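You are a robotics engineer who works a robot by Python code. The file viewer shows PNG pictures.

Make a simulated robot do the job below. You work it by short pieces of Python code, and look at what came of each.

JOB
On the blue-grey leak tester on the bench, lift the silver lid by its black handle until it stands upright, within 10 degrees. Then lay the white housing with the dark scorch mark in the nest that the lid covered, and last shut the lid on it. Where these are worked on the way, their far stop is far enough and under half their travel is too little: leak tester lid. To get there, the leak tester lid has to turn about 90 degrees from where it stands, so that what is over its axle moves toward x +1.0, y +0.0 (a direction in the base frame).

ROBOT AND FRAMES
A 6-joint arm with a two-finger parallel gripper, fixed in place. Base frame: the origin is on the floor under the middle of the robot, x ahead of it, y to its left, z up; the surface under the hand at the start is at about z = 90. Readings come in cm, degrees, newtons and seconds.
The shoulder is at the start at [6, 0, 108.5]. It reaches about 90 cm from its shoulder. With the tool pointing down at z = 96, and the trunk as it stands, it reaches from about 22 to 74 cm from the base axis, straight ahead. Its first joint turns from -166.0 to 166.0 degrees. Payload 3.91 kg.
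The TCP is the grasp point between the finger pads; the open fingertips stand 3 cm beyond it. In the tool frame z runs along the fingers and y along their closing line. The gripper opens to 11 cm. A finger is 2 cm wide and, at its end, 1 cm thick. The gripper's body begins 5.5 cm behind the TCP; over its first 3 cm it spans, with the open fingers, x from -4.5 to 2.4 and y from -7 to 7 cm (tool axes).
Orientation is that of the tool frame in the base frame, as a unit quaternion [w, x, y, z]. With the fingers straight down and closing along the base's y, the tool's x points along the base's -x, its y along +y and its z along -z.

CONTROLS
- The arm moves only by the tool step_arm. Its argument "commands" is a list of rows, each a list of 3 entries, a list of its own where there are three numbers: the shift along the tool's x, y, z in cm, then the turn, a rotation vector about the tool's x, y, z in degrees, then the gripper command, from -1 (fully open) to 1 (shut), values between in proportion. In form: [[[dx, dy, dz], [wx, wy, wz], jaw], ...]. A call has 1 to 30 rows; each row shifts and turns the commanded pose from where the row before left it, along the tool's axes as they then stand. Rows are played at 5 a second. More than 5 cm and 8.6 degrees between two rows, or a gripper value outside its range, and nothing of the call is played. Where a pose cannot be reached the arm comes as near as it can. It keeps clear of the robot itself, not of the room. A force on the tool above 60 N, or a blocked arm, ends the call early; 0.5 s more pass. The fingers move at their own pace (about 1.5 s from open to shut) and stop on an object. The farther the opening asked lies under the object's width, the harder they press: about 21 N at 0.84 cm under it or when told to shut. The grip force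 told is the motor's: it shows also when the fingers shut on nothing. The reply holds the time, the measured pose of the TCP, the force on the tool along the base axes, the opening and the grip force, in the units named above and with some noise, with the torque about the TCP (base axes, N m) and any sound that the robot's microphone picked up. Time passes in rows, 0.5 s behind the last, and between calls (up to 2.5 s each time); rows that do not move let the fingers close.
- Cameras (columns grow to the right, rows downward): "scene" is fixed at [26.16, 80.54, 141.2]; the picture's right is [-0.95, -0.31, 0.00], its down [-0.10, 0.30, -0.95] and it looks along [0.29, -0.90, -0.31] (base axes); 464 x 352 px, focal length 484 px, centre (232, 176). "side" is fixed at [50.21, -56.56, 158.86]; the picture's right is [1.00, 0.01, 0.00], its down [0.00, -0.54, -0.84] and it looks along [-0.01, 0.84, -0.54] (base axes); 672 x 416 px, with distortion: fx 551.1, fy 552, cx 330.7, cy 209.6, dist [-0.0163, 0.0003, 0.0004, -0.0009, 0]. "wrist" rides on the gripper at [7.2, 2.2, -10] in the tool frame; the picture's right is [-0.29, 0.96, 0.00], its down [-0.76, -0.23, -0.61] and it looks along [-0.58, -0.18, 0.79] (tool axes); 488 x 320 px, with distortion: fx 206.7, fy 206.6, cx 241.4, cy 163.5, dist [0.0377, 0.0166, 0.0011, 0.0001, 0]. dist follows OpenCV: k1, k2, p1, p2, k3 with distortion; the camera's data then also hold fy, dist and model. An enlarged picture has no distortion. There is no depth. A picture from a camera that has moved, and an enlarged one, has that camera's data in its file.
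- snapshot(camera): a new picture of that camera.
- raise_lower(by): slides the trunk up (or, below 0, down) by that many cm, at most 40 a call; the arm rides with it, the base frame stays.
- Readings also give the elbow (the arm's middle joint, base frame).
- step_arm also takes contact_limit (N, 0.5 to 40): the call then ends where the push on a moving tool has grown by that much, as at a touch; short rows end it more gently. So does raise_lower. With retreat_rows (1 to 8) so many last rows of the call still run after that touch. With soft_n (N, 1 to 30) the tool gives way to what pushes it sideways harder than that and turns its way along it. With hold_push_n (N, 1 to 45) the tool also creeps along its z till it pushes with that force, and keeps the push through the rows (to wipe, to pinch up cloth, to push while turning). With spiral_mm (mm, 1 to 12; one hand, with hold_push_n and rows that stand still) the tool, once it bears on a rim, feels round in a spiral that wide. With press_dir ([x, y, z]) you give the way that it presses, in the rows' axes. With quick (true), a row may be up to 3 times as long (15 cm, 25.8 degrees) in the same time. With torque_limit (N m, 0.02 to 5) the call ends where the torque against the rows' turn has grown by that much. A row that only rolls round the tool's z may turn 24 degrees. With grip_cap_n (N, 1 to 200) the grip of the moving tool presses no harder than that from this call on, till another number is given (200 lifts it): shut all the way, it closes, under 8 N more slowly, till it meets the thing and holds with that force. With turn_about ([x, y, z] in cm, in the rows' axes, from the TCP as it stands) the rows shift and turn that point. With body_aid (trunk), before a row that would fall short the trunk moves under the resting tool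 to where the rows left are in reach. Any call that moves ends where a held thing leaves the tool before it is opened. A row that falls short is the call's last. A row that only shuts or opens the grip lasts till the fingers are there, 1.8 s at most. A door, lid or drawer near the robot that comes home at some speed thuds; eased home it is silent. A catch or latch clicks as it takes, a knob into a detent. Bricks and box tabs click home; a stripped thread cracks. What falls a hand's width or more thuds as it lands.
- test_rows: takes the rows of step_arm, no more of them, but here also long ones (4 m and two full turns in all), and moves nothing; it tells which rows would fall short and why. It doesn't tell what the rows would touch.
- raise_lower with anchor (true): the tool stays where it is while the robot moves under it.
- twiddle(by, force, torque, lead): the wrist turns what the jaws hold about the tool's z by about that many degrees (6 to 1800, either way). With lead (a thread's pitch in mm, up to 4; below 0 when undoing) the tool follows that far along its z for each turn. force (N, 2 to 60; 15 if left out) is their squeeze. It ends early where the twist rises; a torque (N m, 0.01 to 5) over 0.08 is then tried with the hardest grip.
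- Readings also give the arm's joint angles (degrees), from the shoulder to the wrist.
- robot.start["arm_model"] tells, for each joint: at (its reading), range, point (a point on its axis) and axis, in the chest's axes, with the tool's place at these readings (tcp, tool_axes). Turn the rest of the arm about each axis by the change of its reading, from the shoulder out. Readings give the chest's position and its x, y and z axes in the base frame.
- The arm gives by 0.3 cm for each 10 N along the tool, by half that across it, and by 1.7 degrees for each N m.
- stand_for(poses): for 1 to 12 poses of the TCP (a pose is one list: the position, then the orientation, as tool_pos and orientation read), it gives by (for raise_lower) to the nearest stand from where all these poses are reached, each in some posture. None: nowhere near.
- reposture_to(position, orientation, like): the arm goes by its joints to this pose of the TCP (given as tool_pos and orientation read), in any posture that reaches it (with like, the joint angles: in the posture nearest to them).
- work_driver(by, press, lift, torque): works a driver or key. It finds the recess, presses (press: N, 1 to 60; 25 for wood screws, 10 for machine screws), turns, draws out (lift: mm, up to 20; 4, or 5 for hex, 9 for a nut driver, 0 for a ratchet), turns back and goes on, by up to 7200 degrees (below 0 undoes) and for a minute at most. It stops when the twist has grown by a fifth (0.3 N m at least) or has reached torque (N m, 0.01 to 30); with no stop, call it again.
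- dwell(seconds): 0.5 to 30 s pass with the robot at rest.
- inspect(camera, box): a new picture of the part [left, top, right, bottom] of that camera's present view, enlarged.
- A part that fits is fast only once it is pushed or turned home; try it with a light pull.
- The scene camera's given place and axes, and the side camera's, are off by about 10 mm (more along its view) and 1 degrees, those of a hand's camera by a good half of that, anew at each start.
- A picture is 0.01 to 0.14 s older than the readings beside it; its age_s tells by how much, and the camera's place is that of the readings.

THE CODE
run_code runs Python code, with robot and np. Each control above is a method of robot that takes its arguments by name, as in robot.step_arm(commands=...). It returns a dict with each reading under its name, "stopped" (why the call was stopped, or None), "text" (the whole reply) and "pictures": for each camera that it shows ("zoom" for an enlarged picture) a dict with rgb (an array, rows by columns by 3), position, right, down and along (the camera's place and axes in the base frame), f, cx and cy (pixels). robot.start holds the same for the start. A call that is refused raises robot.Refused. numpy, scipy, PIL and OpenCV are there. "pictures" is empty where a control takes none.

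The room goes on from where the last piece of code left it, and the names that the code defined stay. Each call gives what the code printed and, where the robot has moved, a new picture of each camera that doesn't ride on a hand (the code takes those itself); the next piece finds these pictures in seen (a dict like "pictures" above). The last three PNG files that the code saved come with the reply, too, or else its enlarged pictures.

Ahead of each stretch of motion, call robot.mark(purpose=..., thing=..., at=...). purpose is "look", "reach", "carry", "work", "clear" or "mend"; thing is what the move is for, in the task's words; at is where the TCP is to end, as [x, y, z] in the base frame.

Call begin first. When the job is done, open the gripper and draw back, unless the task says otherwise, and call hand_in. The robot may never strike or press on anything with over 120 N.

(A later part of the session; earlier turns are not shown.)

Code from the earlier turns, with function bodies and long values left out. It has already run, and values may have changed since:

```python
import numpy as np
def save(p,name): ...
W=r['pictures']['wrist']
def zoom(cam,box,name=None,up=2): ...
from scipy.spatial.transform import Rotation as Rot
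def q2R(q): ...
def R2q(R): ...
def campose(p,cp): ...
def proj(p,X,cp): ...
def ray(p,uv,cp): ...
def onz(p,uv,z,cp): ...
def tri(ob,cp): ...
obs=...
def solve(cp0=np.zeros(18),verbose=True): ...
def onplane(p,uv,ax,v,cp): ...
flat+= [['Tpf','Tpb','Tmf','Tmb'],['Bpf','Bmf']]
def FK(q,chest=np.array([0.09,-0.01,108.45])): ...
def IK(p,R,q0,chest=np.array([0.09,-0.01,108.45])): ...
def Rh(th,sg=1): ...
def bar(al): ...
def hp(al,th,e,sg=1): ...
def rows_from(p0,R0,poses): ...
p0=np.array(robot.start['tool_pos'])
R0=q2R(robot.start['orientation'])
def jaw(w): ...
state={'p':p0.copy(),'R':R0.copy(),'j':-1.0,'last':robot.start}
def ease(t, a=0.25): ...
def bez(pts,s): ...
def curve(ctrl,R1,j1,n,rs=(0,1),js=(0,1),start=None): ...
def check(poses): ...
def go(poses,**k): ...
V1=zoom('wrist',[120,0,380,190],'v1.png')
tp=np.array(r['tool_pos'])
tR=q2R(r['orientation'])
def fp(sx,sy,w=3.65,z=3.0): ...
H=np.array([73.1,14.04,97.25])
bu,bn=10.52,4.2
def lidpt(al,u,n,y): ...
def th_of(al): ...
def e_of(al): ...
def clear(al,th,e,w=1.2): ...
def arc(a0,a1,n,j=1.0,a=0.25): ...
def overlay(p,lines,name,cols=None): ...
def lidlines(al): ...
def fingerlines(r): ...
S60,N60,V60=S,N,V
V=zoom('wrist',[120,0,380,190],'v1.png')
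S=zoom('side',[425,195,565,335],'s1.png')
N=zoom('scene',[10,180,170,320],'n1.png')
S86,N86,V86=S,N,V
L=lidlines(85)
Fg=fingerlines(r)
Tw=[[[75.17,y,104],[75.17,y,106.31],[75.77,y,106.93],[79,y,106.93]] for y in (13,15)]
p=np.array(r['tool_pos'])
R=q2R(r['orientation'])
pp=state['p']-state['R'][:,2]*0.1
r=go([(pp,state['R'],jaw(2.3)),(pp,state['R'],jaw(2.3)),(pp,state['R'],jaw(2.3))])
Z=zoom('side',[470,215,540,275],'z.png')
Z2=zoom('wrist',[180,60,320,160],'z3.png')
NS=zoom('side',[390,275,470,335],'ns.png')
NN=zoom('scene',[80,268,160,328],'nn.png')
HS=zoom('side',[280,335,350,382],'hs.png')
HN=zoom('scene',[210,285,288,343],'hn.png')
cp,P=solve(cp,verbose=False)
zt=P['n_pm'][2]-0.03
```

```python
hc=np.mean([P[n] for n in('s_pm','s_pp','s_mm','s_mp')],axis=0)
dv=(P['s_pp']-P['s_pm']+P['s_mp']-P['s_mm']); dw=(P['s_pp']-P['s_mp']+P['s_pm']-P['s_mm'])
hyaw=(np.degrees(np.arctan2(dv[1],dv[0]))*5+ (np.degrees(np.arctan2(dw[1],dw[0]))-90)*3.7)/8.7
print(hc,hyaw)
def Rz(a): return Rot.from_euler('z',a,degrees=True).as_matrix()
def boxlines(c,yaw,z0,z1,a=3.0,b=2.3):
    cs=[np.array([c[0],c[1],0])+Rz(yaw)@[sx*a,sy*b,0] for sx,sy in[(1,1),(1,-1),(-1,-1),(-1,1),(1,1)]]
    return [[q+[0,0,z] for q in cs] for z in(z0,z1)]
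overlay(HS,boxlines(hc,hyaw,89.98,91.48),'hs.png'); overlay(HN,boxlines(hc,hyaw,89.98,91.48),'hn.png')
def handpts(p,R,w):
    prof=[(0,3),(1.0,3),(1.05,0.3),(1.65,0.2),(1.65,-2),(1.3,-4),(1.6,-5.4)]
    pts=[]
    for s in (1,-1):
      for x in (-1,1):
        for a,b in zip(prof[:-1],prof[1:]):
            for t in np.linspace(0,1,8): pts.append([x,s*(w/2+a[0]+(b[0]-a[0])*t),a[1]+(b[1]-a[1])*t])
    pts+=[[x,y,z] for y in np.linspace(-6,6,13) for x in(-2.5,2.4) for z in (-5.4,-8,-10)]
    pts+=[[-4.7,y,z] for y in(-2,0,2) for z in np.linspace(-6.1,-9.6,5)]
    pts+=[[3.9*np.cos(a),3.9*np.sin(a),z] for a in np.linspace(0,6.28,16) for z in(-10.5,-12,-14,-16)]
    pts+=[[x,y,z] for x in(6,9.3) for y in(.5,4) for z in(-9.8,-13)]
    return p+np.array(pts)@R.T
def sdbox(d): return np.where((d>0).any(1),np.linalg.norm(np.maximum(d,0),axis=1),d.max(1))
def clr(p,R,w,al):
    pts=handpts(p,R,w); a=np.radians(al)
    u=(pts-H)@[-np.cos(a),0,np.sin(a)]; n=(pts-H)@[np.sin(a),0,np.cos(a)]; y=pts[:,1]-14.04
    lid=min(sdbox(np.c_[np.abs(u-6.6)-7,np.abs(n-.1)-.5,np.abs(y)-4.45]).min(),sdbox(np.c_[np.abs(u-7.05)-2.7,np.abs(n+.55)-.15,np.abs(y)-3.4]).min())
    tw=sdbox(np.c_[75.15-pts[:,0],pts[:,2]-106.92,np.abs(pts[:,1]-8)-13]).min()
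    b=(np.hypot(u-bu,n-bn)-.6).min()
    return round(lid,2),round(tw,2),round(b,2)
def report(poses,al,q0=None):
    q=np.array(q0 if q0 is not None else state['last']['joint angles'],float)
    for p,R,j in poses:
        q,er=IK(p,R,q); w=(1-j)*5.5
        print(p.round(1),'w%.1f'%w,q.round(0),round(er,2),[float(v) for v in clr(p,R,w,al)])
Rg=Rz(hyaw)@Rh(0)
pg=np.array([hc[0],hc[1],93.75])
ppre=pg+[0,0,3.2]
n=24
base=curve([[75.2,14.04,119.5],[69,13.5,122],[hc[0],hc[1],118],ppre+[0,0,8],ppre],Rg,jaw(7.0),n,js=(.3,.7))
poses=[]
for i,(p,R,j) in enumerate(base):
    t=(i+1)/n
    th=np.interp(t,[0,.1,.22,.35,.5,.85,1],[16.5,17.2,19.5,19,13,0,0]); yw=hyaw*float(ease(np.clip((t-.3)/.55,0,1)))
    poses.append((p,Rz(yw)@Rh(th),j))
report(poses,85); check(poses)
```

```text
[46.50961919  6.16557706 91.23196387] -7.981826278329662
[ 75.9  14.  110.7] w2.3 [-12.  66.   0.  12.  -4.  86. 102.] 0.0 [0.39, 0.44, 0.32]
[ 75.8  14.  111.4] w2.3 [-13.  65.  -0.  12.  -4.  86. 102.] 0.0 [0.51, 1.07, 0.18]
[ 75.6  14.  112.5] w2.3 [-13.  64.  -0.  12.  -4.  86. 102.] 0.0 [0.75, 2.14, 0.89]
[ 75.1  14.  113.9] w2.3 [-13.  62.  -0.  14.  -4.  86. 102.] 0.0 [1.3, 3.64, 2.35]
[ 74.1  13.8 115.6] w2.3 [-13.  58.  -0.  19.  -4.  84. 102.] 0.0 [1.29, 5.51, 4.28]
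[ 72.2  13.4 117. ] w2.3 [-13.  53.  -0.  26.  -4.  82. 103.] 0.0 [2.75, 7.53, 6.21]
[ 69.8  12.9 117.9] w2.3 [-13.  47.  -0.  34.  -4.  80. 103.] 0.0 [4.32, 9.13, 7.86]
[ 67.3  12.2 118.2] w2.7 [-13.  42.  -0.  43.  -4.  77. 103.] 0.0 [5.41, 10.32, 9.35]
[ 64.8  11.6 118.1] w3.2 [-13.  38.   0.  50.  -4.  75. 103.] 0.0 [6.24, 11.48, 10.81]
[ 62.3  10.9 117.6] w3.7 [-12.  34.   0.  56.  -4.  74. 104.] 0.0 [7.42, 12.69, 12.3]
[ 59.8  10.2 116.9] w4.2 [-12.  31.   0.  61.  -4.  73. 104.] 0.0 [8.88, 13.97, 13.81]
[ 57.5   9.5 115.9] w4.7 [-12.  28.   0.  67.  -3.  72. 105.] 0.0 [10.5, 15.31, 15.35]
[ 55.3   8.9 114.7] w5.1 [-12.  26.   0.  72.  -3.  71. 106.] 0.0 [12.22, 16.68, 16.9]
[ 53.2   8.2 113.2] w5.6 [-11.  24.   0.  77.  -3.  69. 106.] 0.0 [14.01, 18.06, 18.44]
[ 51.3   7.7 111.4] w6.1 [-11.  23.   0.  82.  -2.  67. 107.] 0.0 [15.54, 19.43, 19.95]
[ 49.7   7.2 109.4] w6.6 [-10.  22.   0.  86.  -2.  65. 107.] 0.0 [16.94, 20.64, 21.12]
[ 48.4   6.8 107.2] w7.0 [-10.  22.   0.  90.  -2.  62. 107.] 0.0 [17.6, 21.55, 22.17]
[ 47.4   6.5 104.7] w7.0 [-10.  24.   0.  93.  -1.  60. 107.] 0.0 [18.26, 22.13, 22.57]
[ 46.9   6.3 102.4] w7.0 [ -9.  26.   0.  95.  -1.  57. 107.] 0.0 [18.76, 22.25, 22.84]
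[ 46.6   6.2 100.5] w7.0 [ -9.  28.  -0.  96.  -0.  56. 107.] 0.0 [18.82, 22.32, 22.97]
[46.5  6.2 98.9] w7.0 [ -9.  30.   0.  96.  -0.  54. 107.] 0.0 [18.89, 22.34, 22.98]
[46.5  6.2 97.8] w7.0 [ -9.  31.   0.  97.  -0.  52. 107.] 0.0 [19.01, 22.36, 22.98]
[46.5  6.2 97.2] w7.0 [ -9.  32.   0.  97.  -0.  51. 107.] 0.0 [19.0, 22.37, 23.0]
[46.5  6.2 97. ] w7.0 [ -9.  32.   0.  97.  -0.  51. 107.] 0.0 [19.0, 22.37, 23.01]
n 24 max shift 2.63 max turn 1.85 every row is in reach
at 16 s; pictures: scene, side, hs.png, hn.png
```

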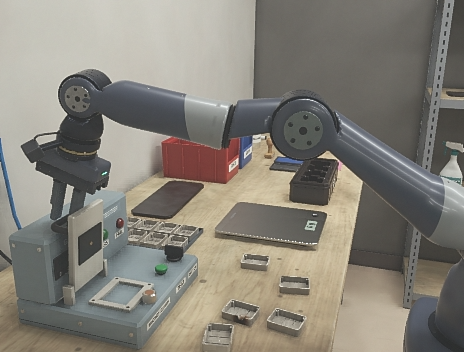

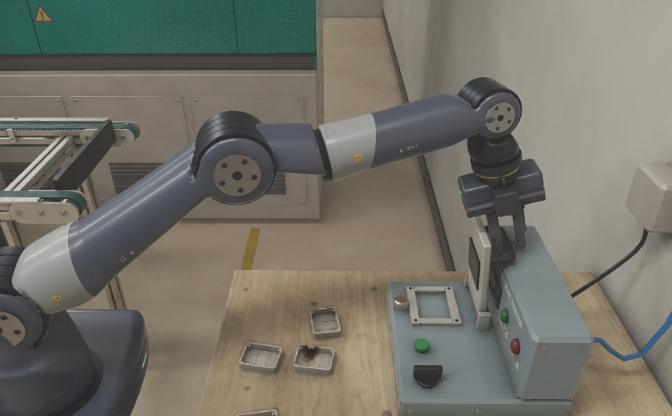

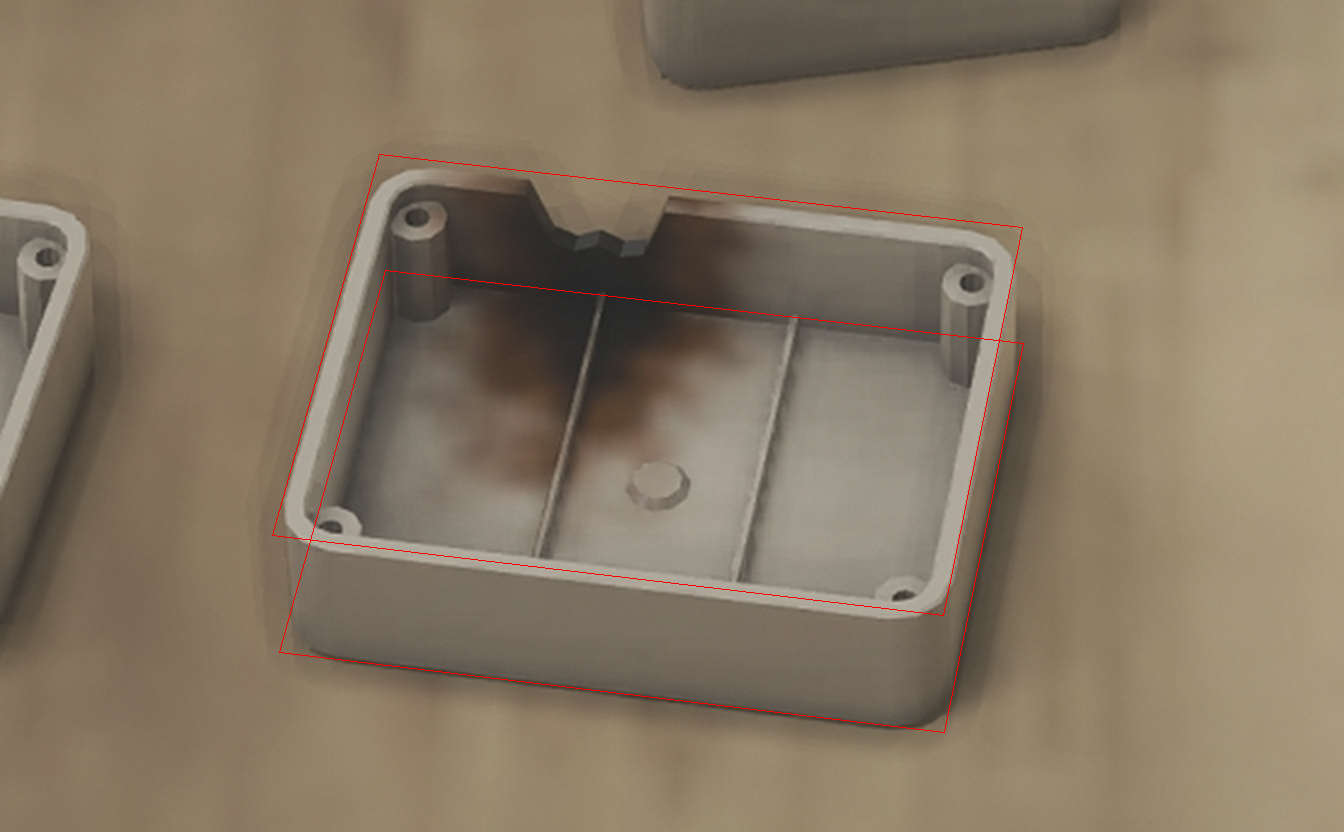

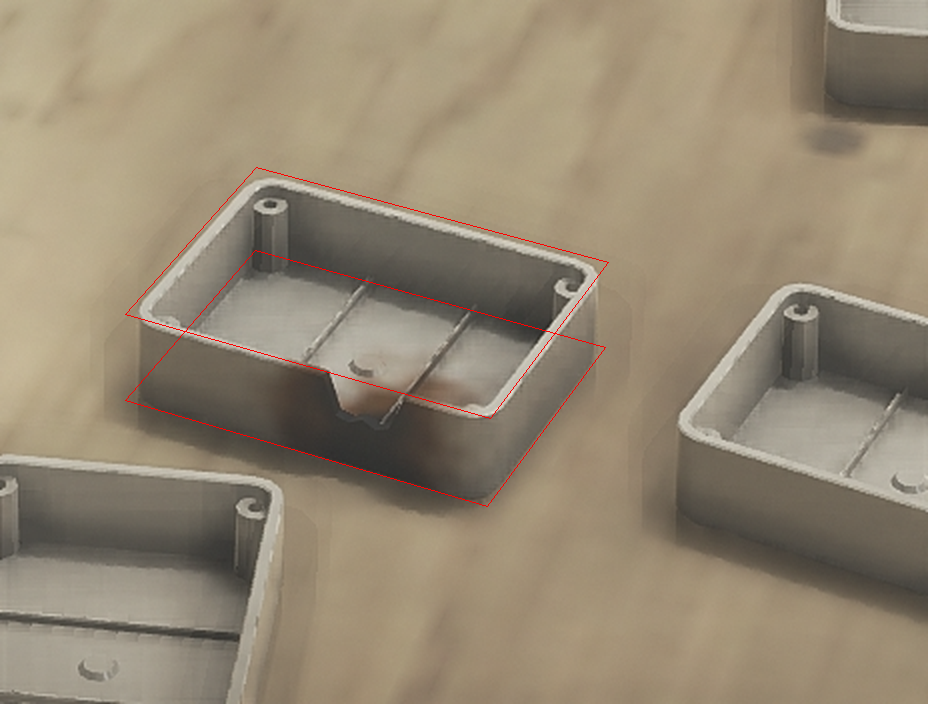

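```python
for i,dx in enumerate([-0.04,-0.17,-0.15,-0.05]): poses[i]=(poses[i][0]+[dx,0,0],)+poses[i][1:]
report(poses[:6],85)
robot.mark(purpose='clear',thing='black handle of the leak tester lid',at=[float(v) for v in poses[5][0]])
robot.mark(purpose='reach',thing='white housing with the dark scorch mark',at=[float(v) for v in pg])
r=go(poses)
V=zoom('wrist',[110,50,390,240],'v1.png'); V['cam']='wrist'
S=zoom('side',[425,195,565,335],'s1.png'); S['cam']='side'
N=zoom('scene',[190,255,300,345],'n1.png'); N['cam']='scene'
overlay(V,boxlines(hc,hyaw,89.98,91.39)+fingerlines(r),'v1.png',[(255,0,0)]*2+[(0,255,0)]*4)
overlay(N,boxlines(hc,hyaw,89.98,91.39)+fingerlines(r),'n1.png',[(255,0,0)]*2+[(0,255,0)]*4)
overlay(S,lidlines(85),'s1.png')
```

```text
[ 75.8  14.  110.7] w2.3 [-12.  66.  -0.  12.  -4.  86. 102.] 0.0 [0.36, 0.45, 0.35]
[ 75.6  14.  111.4] w2.3 [-13.  65.  -0.  13.  -4.  86. 102.] 0.0 [0.35, 1.12, 0.35]
[ 75.5  14.  112.5] w2.3 [-13.  64.  -0.  13.  -4.  86. 102.] 0.0 [0.66, 2.18, 0.99]
[ 75.1  14.  113.9] w2.3 [-13.  62.   0.  14.  -4.  86. 102.] 0.0 [1.25, 3.65, 2.37]
[ 74.1  13.8 115.6] w2.3 [-13.  58.   0.  19.  -4.  84. 102.] 0.0 [1.29, 5.51, 4.28]
[ 72.2  13.4 117. ] w2.3 [-13.  53.   0.  26.  -4.  82. 103.] 0.0 [2.75, 7.53, 6.21]
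clock: 20.7
tool_pos: [46.48, 6.05, 97.08]
orientation: [0.0, 0.755, 0.656, 0.0]
wrist_force: [0.3, -1.2, 0.6]
torque: [0.02, -0.01, 0.03]
opening: 6.99
grip_force: 0.1
joint angles: [-8.6, 31.8, 0.0, 97.2, 0.0, 50.9, 106.7]
elbow: [22.57, 2.47, 140.85]
joints allow a turn about the tool's z of: [60.0, -280.0]
trunk travel left (down, up): [-52.5, 6.5]
chest position: [0.12, 0.09, 108.41]
chest axes: [[1.0, 0.0, -0.0007], [0.0, 1.0, -0.0006], [0.0007, 0.0006, 1.0]]
cmd [46.51  6.17 96.95] err [-0.03 -0.12  0.13] [ 0.    0.   -0.05]
at 21 s; pictures: scene, side, v1.png, n1.png, s1.png
```

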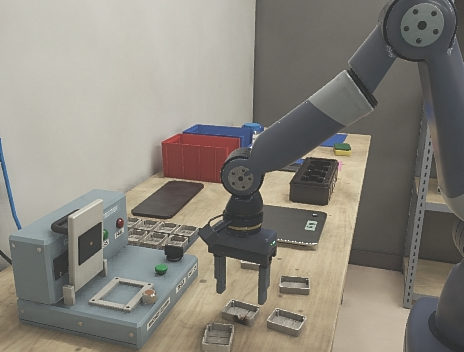

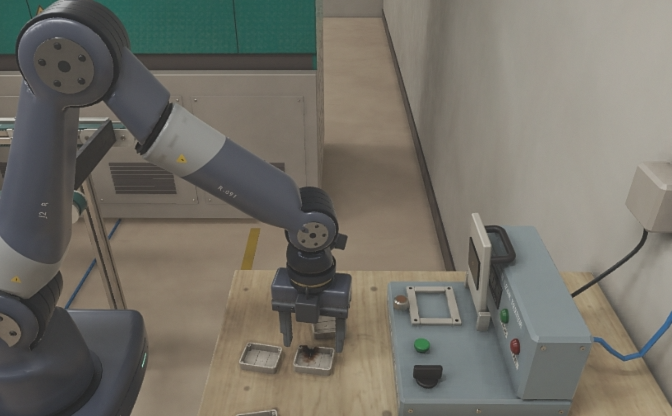

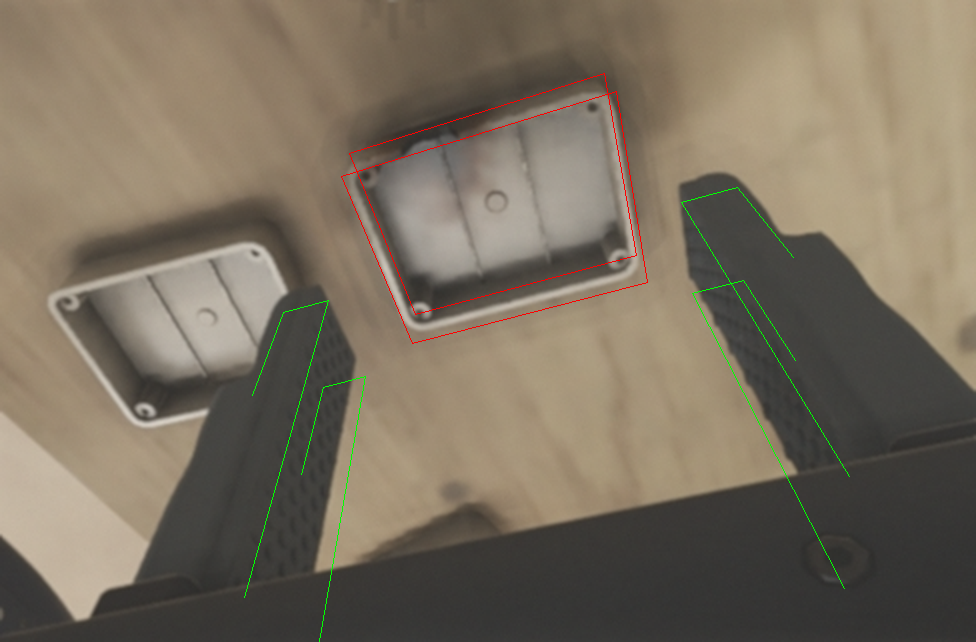

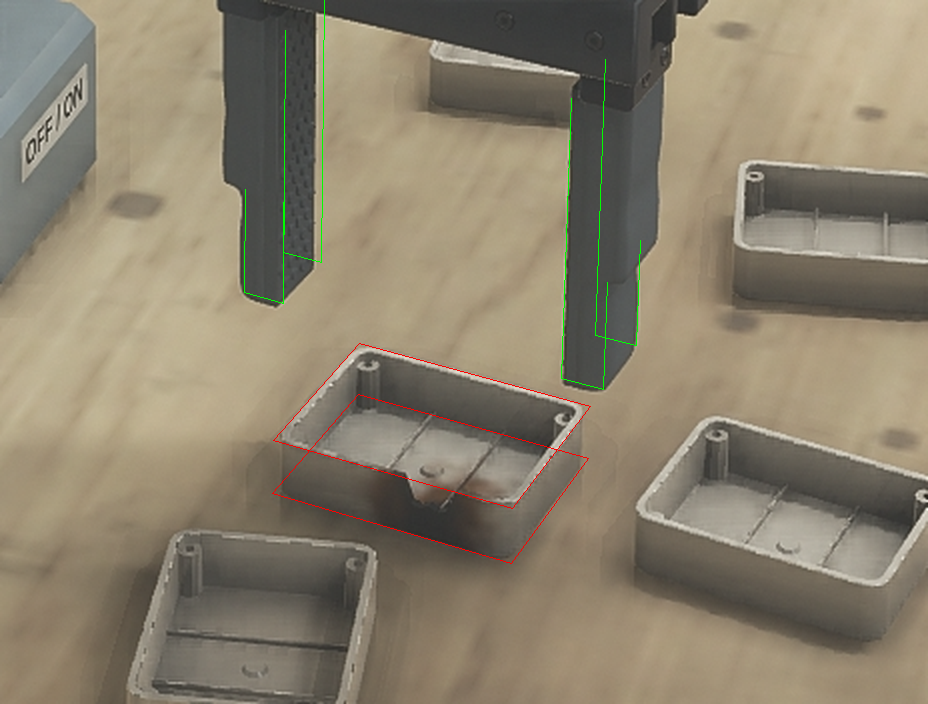

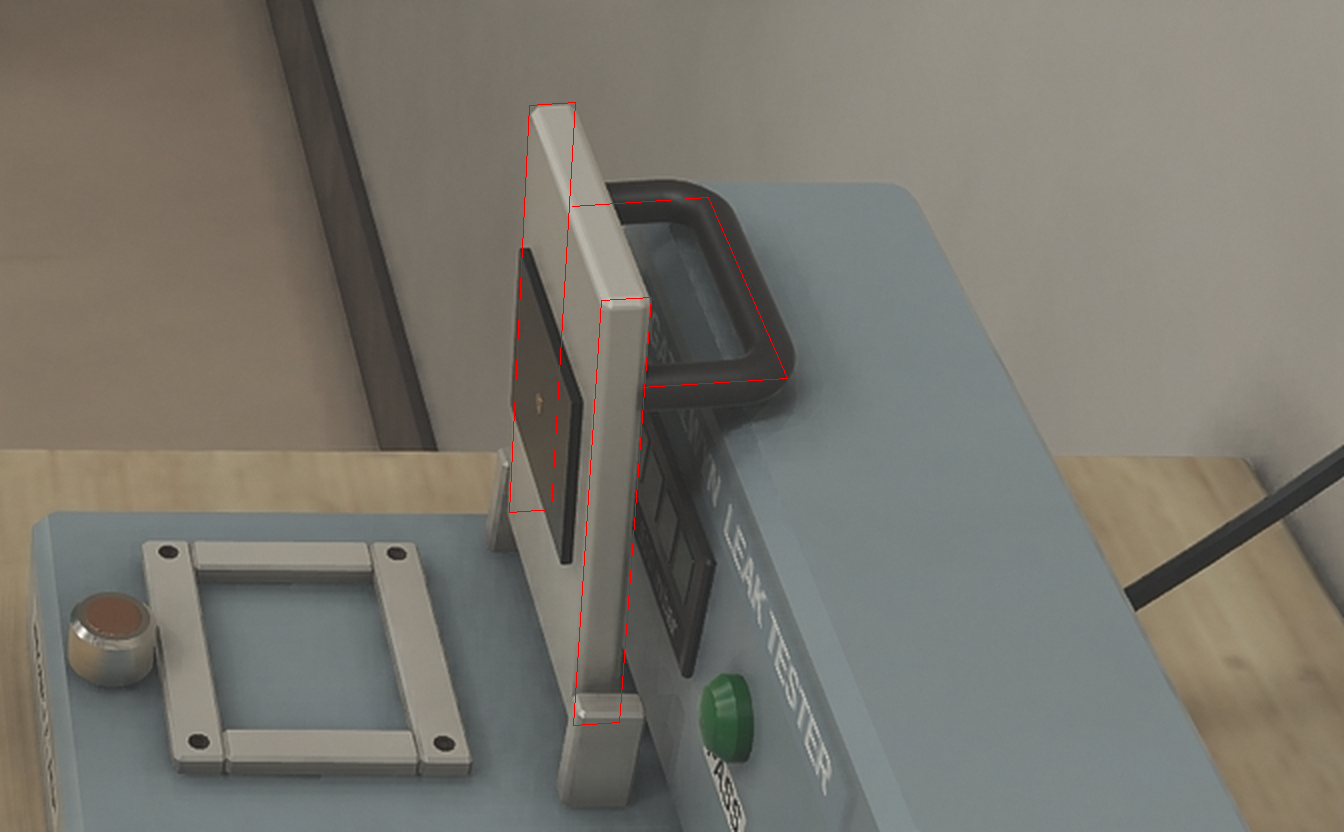

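```python
p=np.array(r['tool_pos']);R=q2R(r['orientation'])
print(R.T@(V['position']-p), R.T@V['along'],V['f'],V['cx'],V['cy'],V['age_s'])
print(tR.T@(V1['position']-tp), tR.T@V1['along'],V1['f'],V1['cx'],V1['cy'])
for i in range(3):
    s=robot.snapshot(camera='wrist'); w=s['pictures']['wrist']; print(w['position'],w['along'],{k:v for k,v in s.items() if k not in('pictures','text')})
print(FK(r['joint angles'],np.array(r['chest position']))[0])
V3=zoom('wrist',[190,60,320,160],'v3.png'); V3['cam']='wrist'
S3=zoom('side',[270,310,370,380],'s3.png'); S3['cam']='side'
overlay(V3,boxlines(hc,hyaw,89.98,91.39)+fingerlines(r),'v3.png',[(255,0,0)]*2+[(0,255,0)]*4)
overlay(S3,boxlines(hc,hyaw,89.98,91.39)+fingerlines(r),'s3.png',[(255,0,0)]*2+[(0,255,0)]*4)
```

```text
[ 7.36137729  2.14306424 -9.76      ] [-0.58178578 -0.1774993   0.7938    ] 352.4 230.2 191.3 0.14
[  7.12252711   2.2367284  -10.00827426] [-0.58289506 -0.17902733  0.79254848] 357.3 229.9 275.1
[ 49.63  13.04 106.84] [-0.257  -0.5513 -0.7938] {'stopped': None, 'taken': ''}
[ 49.63  13.04 106.84] [-0.257  -0.5513 -0.7938] {'stopped': None, 'taken': ''}
[ 49.63  13.04 106.84] [-0.257  -0.5513 -0.7938] {'stopped': None, 'taken': ''}
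[46.54960485  6.14341072 96.96541248]
at 21 s; pictures: v3.png, s3.png
```

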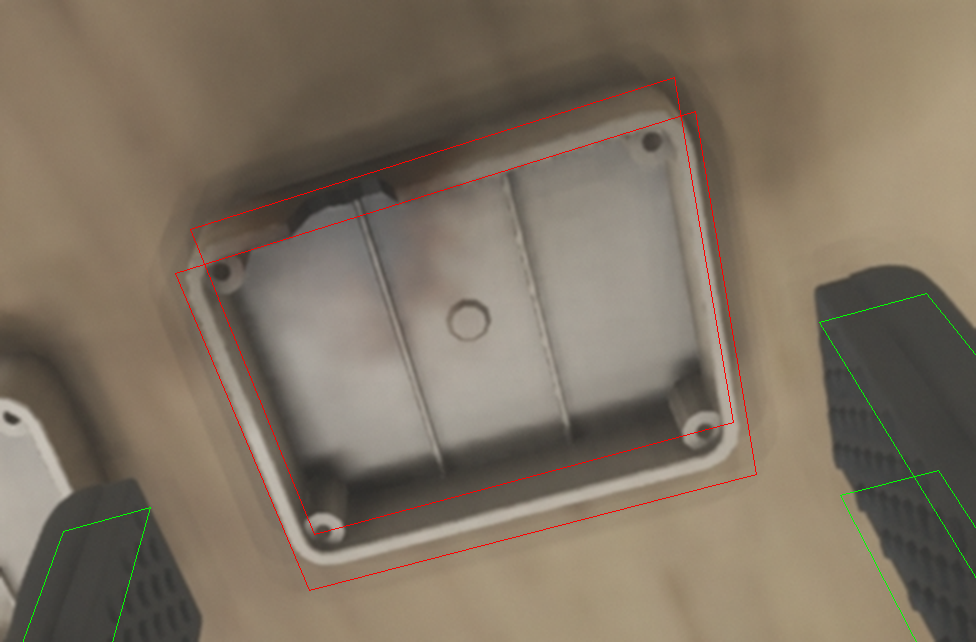

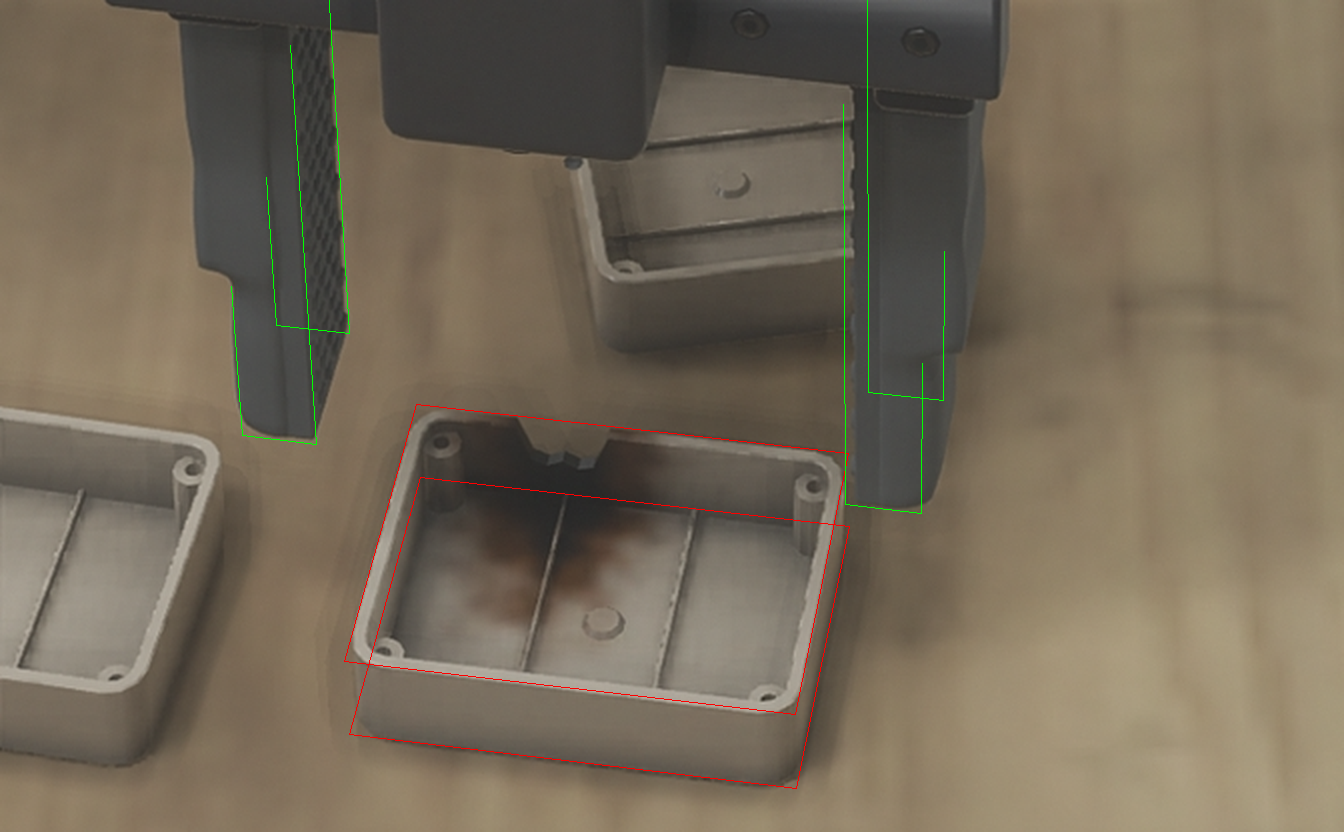

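```python
CAMP=np.array([7.2,2.2,-10.]); CAMR=(R0.T@np.array([W['right'],W['down'],W['along']]).T)
def fixcam(V,p=None,R=None):
    p=state['p'] if p is None else p; R=state['R'] if R is None else R
    V['position']=p+R@CAMP; M=R@CAMR; V['right'],V['down'],V['along']=M[:,0],M[:,1],M[:,2]; V['cam']='wrist'; return V
print(R0.T@(W['position']-p0))
pg=np.array([hc[0],hc[1],93.72])
poses=curve([pg],Rg,jaw(7.0),5)+[(pg,Rg,1.0)]
robot.mark(purpose='reach',thing='white housing with the dark scorch mark',at=[float(v) for v in pg])
r=go(poses,grip_cap_n=12)
def cmdr(r): return {'tool_pos':state['p'],'orientation':R2q(state['R']),'opening':r['opening']}
V4=fixcam(zoom('wrist',[170,75,340,195],'v3.png'))
S4=zoom('side',[270,320,360,382],'s3.png'); S4['cam']='side'
N4=zoom('scene',[205,275,290,340],'n3.png'); N4['cam']='scene'
overlay(S4,boxlines(hc,hyaw,89.98,91.39)+fingerlines(cmdr(r)),'s3.png',[(255,0,0)]*2+[(0,255,0)]*4)
```

```text
[ 7.26  2.32 -9.99]
clock: 23.2
tool_pos: [46.4, 6.11, 93.82]
orientation: [0.0, 0.755, 0.656, -0.001]
wrist_force: [-0.5, -0.5, -0.8]
torque: [0.01, 0.01, -0.01]
opening: 5.91
grip_force: 12.9
joint angles: [-8.6, 35.7, 0.0, 98.3, -0.2, 46.2, 106.8]
elbow: [24.24, 2.46, 140.07]
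joints allow a turn about the tool's z of: [60.0, -280.0]
trunk travel left (down, up): [-52.5, 6.5]
chest position: [0.12, 0.09, 108.41]
chest axes: [[1.0, 0.0, -0.0007], [0.0, 1.0, -0.0006], [0.0007, 0.0006, 1.0]]
cmd [46.51  6.17 93.72] err [-0.11 -0.06  0.1 ] [-0.08  0.09 -0.05]
at 23 s; pictures: scene, side, v3.png, n3.png, s3.png
```

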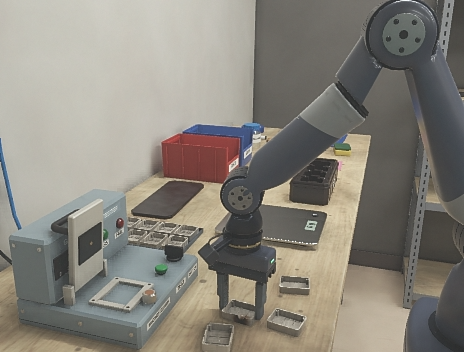

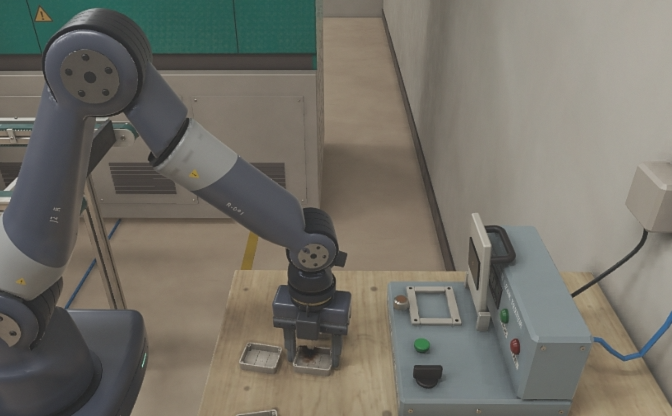

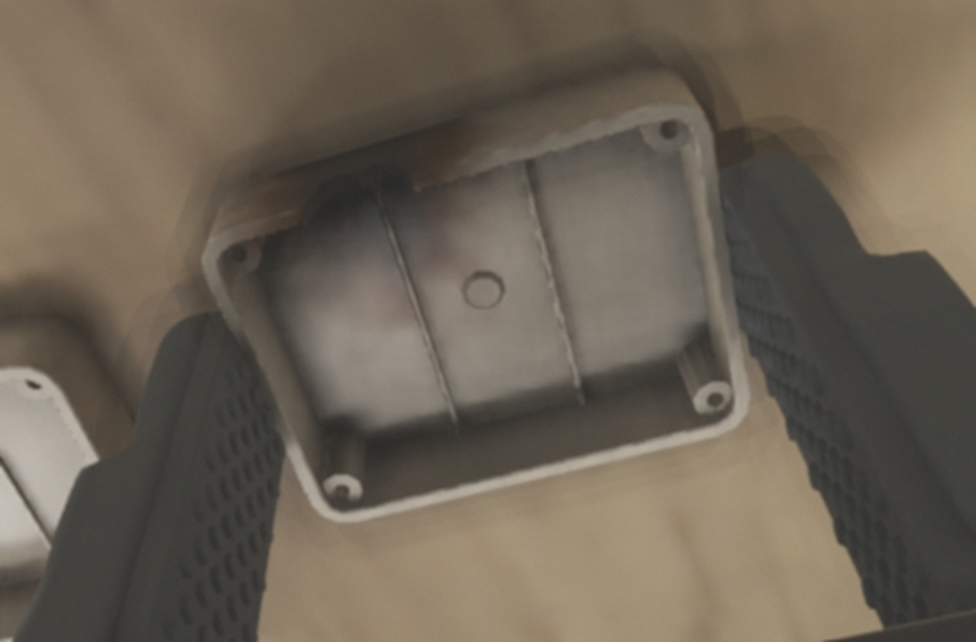

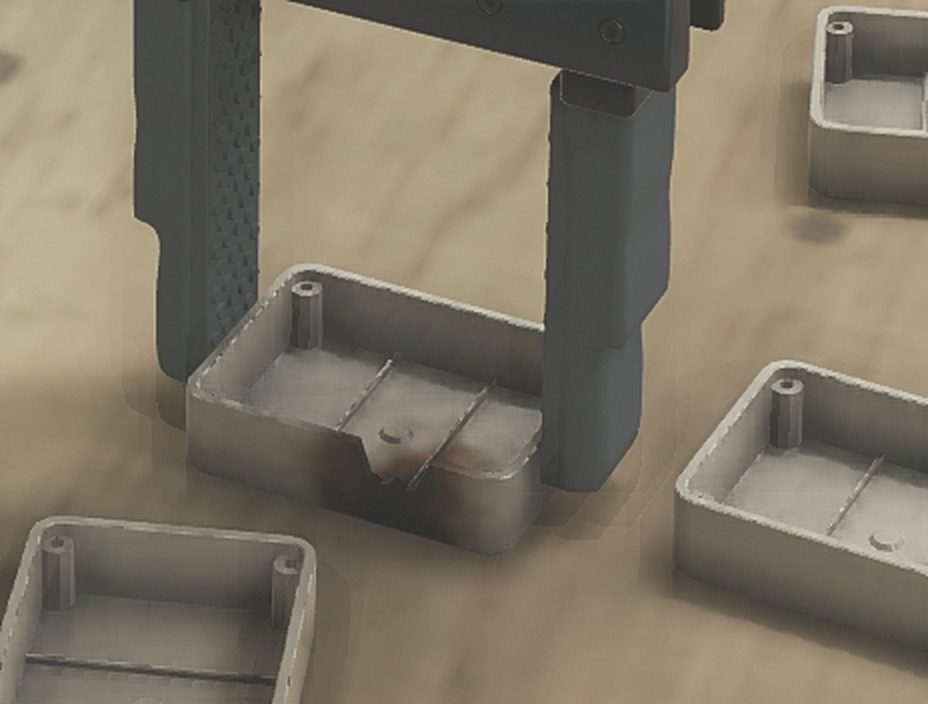

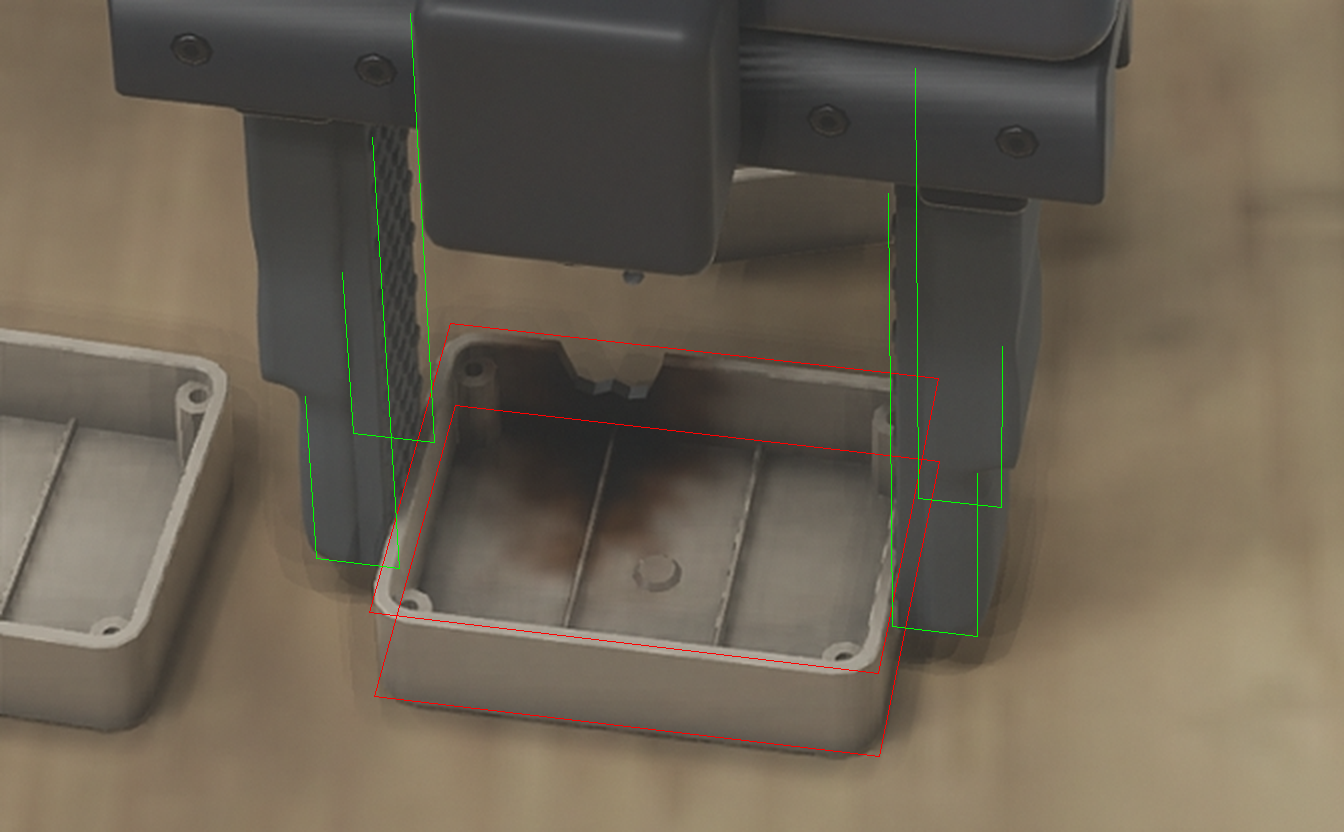

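```python
nc=np.mean([P[n] for n in('n_pm','n_pp','n_mm','n_mp')],axis=0); print(nc)
Rn=R0.copy()
pn=np.array([nc[0],14.06,93.72+4.97])
pa=pn+[0,0,1.7]
poses=curve([pg+[0,0,9],[52,9,107],[62,13.5,107],pa+[0,0,4],pa],Rn,1.0,22,rs=(.12,.78))
report(poses,85); check(poses)
# lowest housing corner against the tester's top parts
for p,R,j in poses:
    cs=np.array([p+R@[sx*2.3,sy*3,3.74] for sx in(1,-1) for sy in(1,-1)]); print(cs[:,0].min().round(1),cs[:,0].max().round(1),cs[:,2].min().round(1),end=' | ')
```

```text
[66.03610556 14.08657685 95.59718803]
[46.5  6.2 93.9] w0.0 [ -9.  36.   0.  98.  -0.  46. 107.] 0.0 [19.18, 22.36, 23.35]
[46.5  6.2 94.4] w0.0 [ -9.  35.   0.  98.  -0.  47. 107.] 0.0 [19.13, 22.35, 23.26]
[46.6  6.2 95.2] w0.0 [ -9.  34.   0.  98.  -0.  48. 107.] 0.0 [19.0, 22.3, 23.1]
[46.7  6.3 96.4] w0.0 [ -9.  33.   0.  97.  -0.  50. 105.] 0.0 [18.8, 22.22, 22.9]
[47.1  6.4 97.8] w0.0 [ -9.  32.   0.  96.  -0.  53. 100.] 0.0 [18.56, 22.04, 22.66]
[47.7  6.8 99.5] w0.0 [-9. 31.  0. 93. -0. 56. 93.] 0.0 [18.14, 21.21, 21.84]
[ 48.6   7.2 101. ] w0.0 [-10.  31.   0.  90.  -0.  59.  85.] 0.0 [16.76, 20.07, 20.71]
[ 49.8   7.8 102.3] w0.0 [-10.  31.   0.  87.  -0.  62.  76.] 0.0 [15.31, 18.86, 19.47]
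[ 51.2   8.4 103.3] w0.0 [-11.  32.   0.  83.  -0.  65.  68.] 0.0 [13.97, 17.69, 18.22]
[ 52.7   9.1 104.2] w0.0 [-11.  34.   0.  79.  -0.  67.  59.] 0.0 [12.79, 16.58, 17.04]
[ 54.2   9.8 104.8] w0.0 [-12.  36.   0.  75.  -0.  70.  51.] 0.0 [11.57, 15.54, 15.94]
[ 55.9  10.5 105.2] w0.0 [-12.  38.   0.  71.  -0.  72.  42.] 0.0 [10.47, 14.56, 14.91]
[ 57.6  11.2 105.4] w0.0 [-12.  40.   0.  66.  -0.  74.  33.] 0.0 [8.87, 13.29, 13.51]
[ 59.3  11.8 105.4] w0.0 [-13.  43.   0.  61.  -0.  76.  25.] 0.0 [7.26, 11.78, 11.94]
[ 61.   12.5 105.2] w0.0 [-13.  46.  -0.  56.  -0.  77.  19.] 0.0 [5.69, 10.26, 10.38]
[ 62.6  13.1 104.7] w0.0 [-13.  49.   0.  52.  -0.  79.  15.] 0.0 [4.12, 8.66, 8.76]
[ 64.2  13.6 103.9] w0.0 [-13.  52.  -0.  47.  -0.  80.  13.] 0.0 [2.66, 6.99, 7.14]
[ 65.2  13.9 102.9] w0.0 [-13.  55.  -0.  44.  -0.  81.  13.] 0.0 [1.59, 5.61, 5.9]
[ 65.8  14.  101.9] w0.0 [-13.  57.  -0.  43.  -0.  80.  13.] 0.0 [1.04, 4.78, 5.29]
[ 66.   14.1 101.1] w0.0 [-13.  57.  -0.  43.  -0.  80.  13.] 0.0 [0.83, 4.47, 5.08]
[ 66.   14.1 100.6] w0.0 [-13.  58.  -0.  43.  -0.  79.  13.] 0.0 [0.83, 4.42, 5.04]
[ 66.   14.1 100.4] w0.0 [-13.  58.   0.  43.  -0.  79.  13.] 0.0 [0.84, 4.41, 5.03]
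n 22 max shift 1.83 max turn 9.0 every row is in reach
43.2 49.8 90.1 | 43.2 49.8 90.6 | 43.3 49.9 91.5 | 43.5 49.9 92.6 | 44.0 50.1 94.1 | 44.5 50.9 95.7 | 45.1 52.1 97.2 | 46.1 53.5 98.5 | 47.4 54.9 99.6 | 48.9 56.4 100.4 | 50.6 57.9 101.0 | 52.4 59.4 101.4 | 54.3 60.8 101.6 | 56.4 62.2 101.6 | 58.4 63.6 101.4 | 60.3 65.0 100.9 | 61.9 66.5 100.1 | 62.9 67.5 99.1 | 63.5 68.1 98.1 | 63.7 68.3 97.3 | 63.7 68.3 96.8 | 63.7 68.3 96.6 |
at 23 s; pictures: scene, side
```

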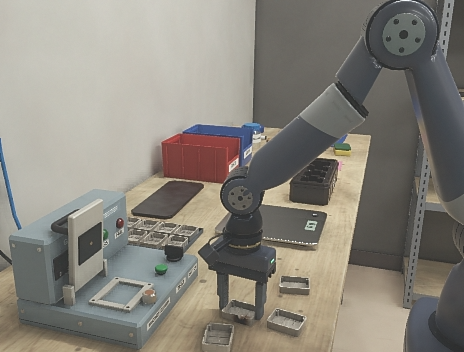

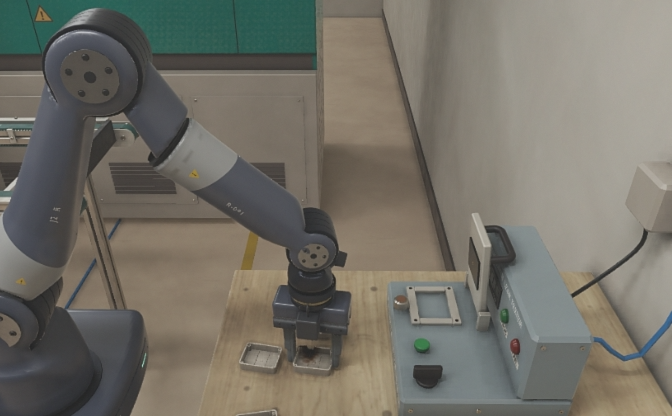

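```python
poses=curve([pg+[0,0,9],[52,9,106.5],[62,13.5,106.5],pa+[0,0,4],pa],Rn,1.0,24,rs=(.11,.8))
check(poses)
robot.mark(purpose='carry',thing='white housing with the dark scorch mark',at=[float(v) for v in pn])
r=go(poses)
V5=fixcam(zoom('wrist',[170,75,340,195],'v3.png'))
S5=zoom('side',[390,255,490,335],'s3.png'); S5['cam']='side'
N5=zoom('scene',[70,255,165,328],'n3.png'); N5['cam']='scene'
hb=state['p'][2]-3.74
overlay(S5,boxlines(state['p'],90,hb,hb+1.41)+boxlines(nc,90,94.95,95.55,3.3,2.6)+fingerlines(cmdr(r)),'s3.png',[(255,0,0)]*2+[(255,255,0)]*2+[(0,255,0)]*4)
overlay(N5,boxlines(state['p'],90,hb,hb+1.41)+boxlines(nc,90,94.95,95.55,3.3,2.6)+fingerlines(cmdr(r)),'n3.png',[(255,0,0)]*2+[(255,255,0)]*2+[(0,255,0)]*4)
overlay(V5,boxlines(state['p'],90,hb,hb+1.41)+boxlines(nc,90,94.95,95.55,3.3,2.6)+fingerlines(cmdr(r)),'v3.png',[(255,0,0)]*2+[(255,255,0)]*2+[(0,255,0)]*4)
```

```text
n 24 max shift 1.66 max turn 7.89 every row is in reach
clock: 28.2
tool_pos: [65.93, 14.0, 100.27]
orientation: [-0.003, 0.0, 1.0, -0.001]
wrist_force: [-0.1, 0.7, 0.1]
torque: [0.05, 0.01, -0.01]
opening: 5.91
grip_force: 12.4
joint angles: [-13.1, 57.6, 0.0, 43.7, 0.0, 78.9, 12.9]
elbow: [34.44, 6.36, 130.28]
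joints allow a turn about the tool's z of: [160.0, -180.0]
trunk travel left (down, up): [-52.5, 6.5]
chest position: [0.17, 0.12, 108.41]
chest axes: [[1.0, 0.0, -0.0012], [0.0, 1.0, -0.0008], [0.0012, 0.0008, 1.0]]
cmd [ 66.04  14.06 100.39] err [-0.11 -0.06 -0.12] [-0.11  0.34 -0.  ]
at 28 s; pictures: scene, side, s3.png, n3.png, v3.png
```

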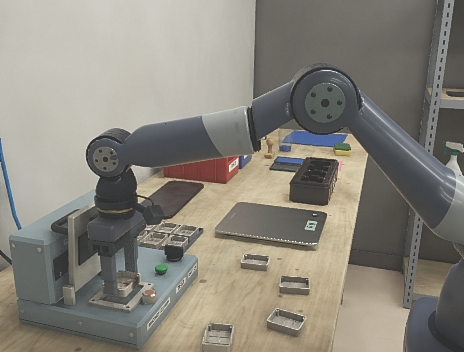

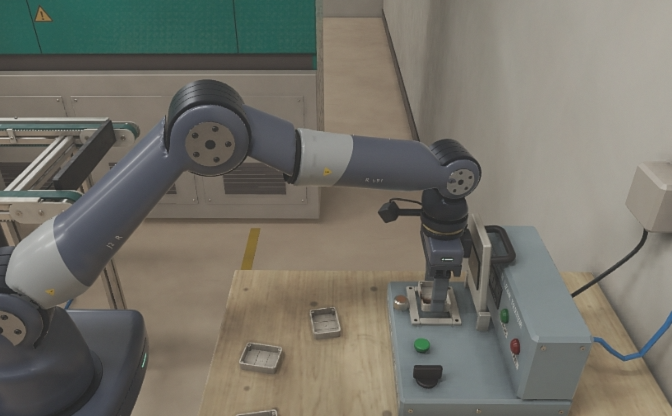

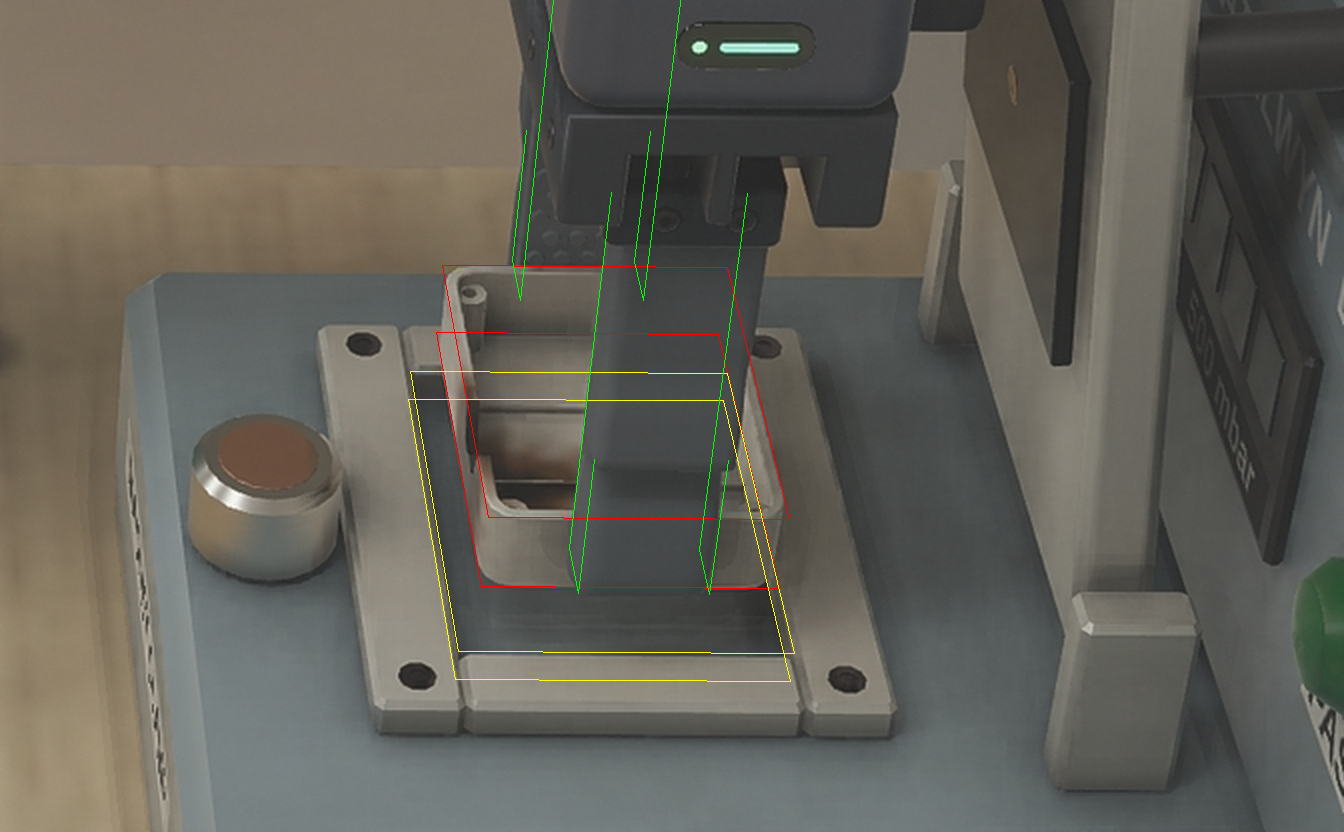

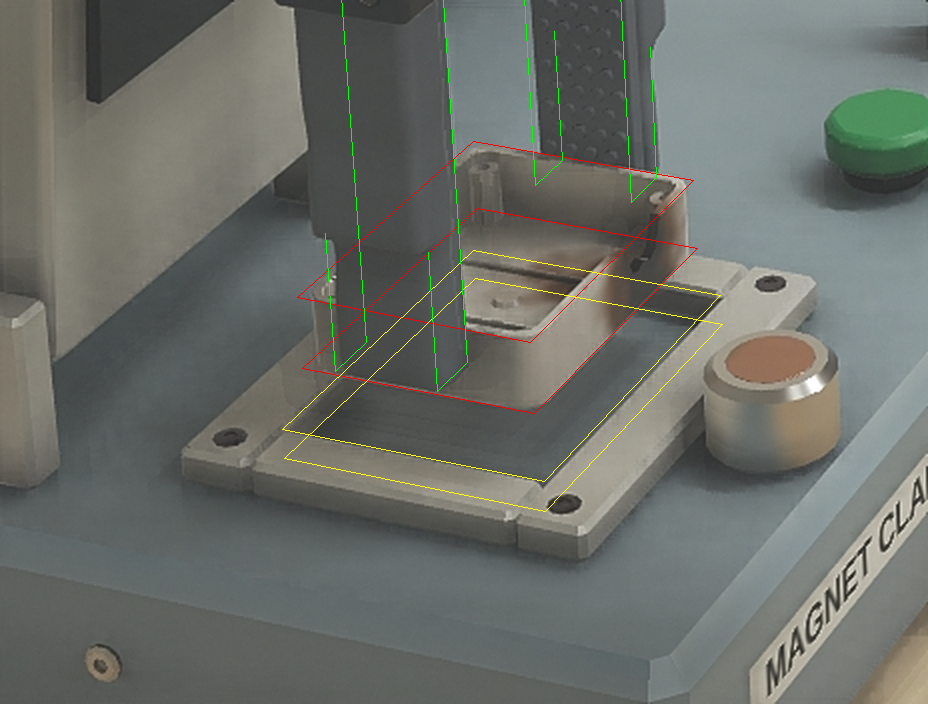

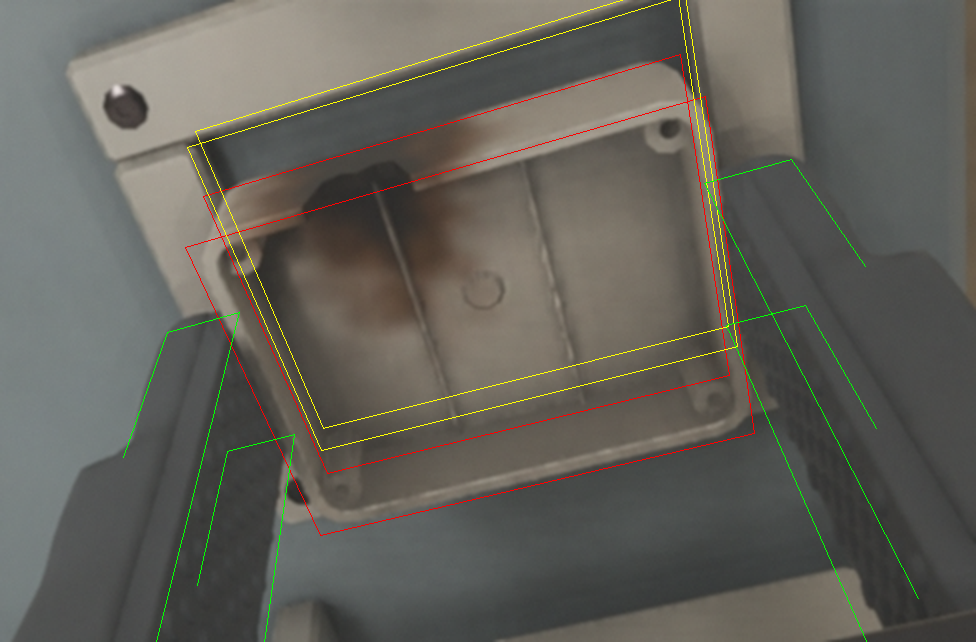

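```python
pn2=pn+[0.02,0,-0.04]
poses=curve([pn2],Rn,1.0,6)
r=go(poses,contact_limit=5)
V6=fixcam(zoom('wrist',[150,55,360,205],'v3.png'))
S6=zoom('side',[390,265,480,335],'s3.png'); S6['cam']='side'
N6=zoom('scene',[75,262,160,326],'n3.png'); N6['cam']='scene'
overlay(N6,boxlines(nc,90,94.95,96.36)[1:],'n3.png')
```

```text
clock: 29.8
tool_pos: [66.0, 14.14, 98.77]
orientation: [-0.003, 0.0, 1.0, -0.001]
wrist_force: [-0.9, -0.5, 0.3]
torque: [-0.03, 0.03, -0.01]
opening: 5.91
grip_force: 12.6
joint angles: [-13.1, 58.7, 0.0, 44.5, 0.0, 76.9, 12.9]
elbow: [34.76, 6.52, 129.81]
joints allow a turn about the tool's z of: [160.0, -180.0]
trunk travel left (down, up): [-52.5, 6.5]
chest position: [0.17, 0.12, 108.42]
chest axes: [[1.0, 0.0, -0.0012], [0.0, 1.0, -0.0008], [0.0012, 0.0008, 1.0]]
cmd [66.06 14.06 98.65] err [-0.06  0.08  0.12] [-0.11  0.34  0.  ]
at 30 s; pictures: scene, side, v3.png, s3.png, n3.png
```

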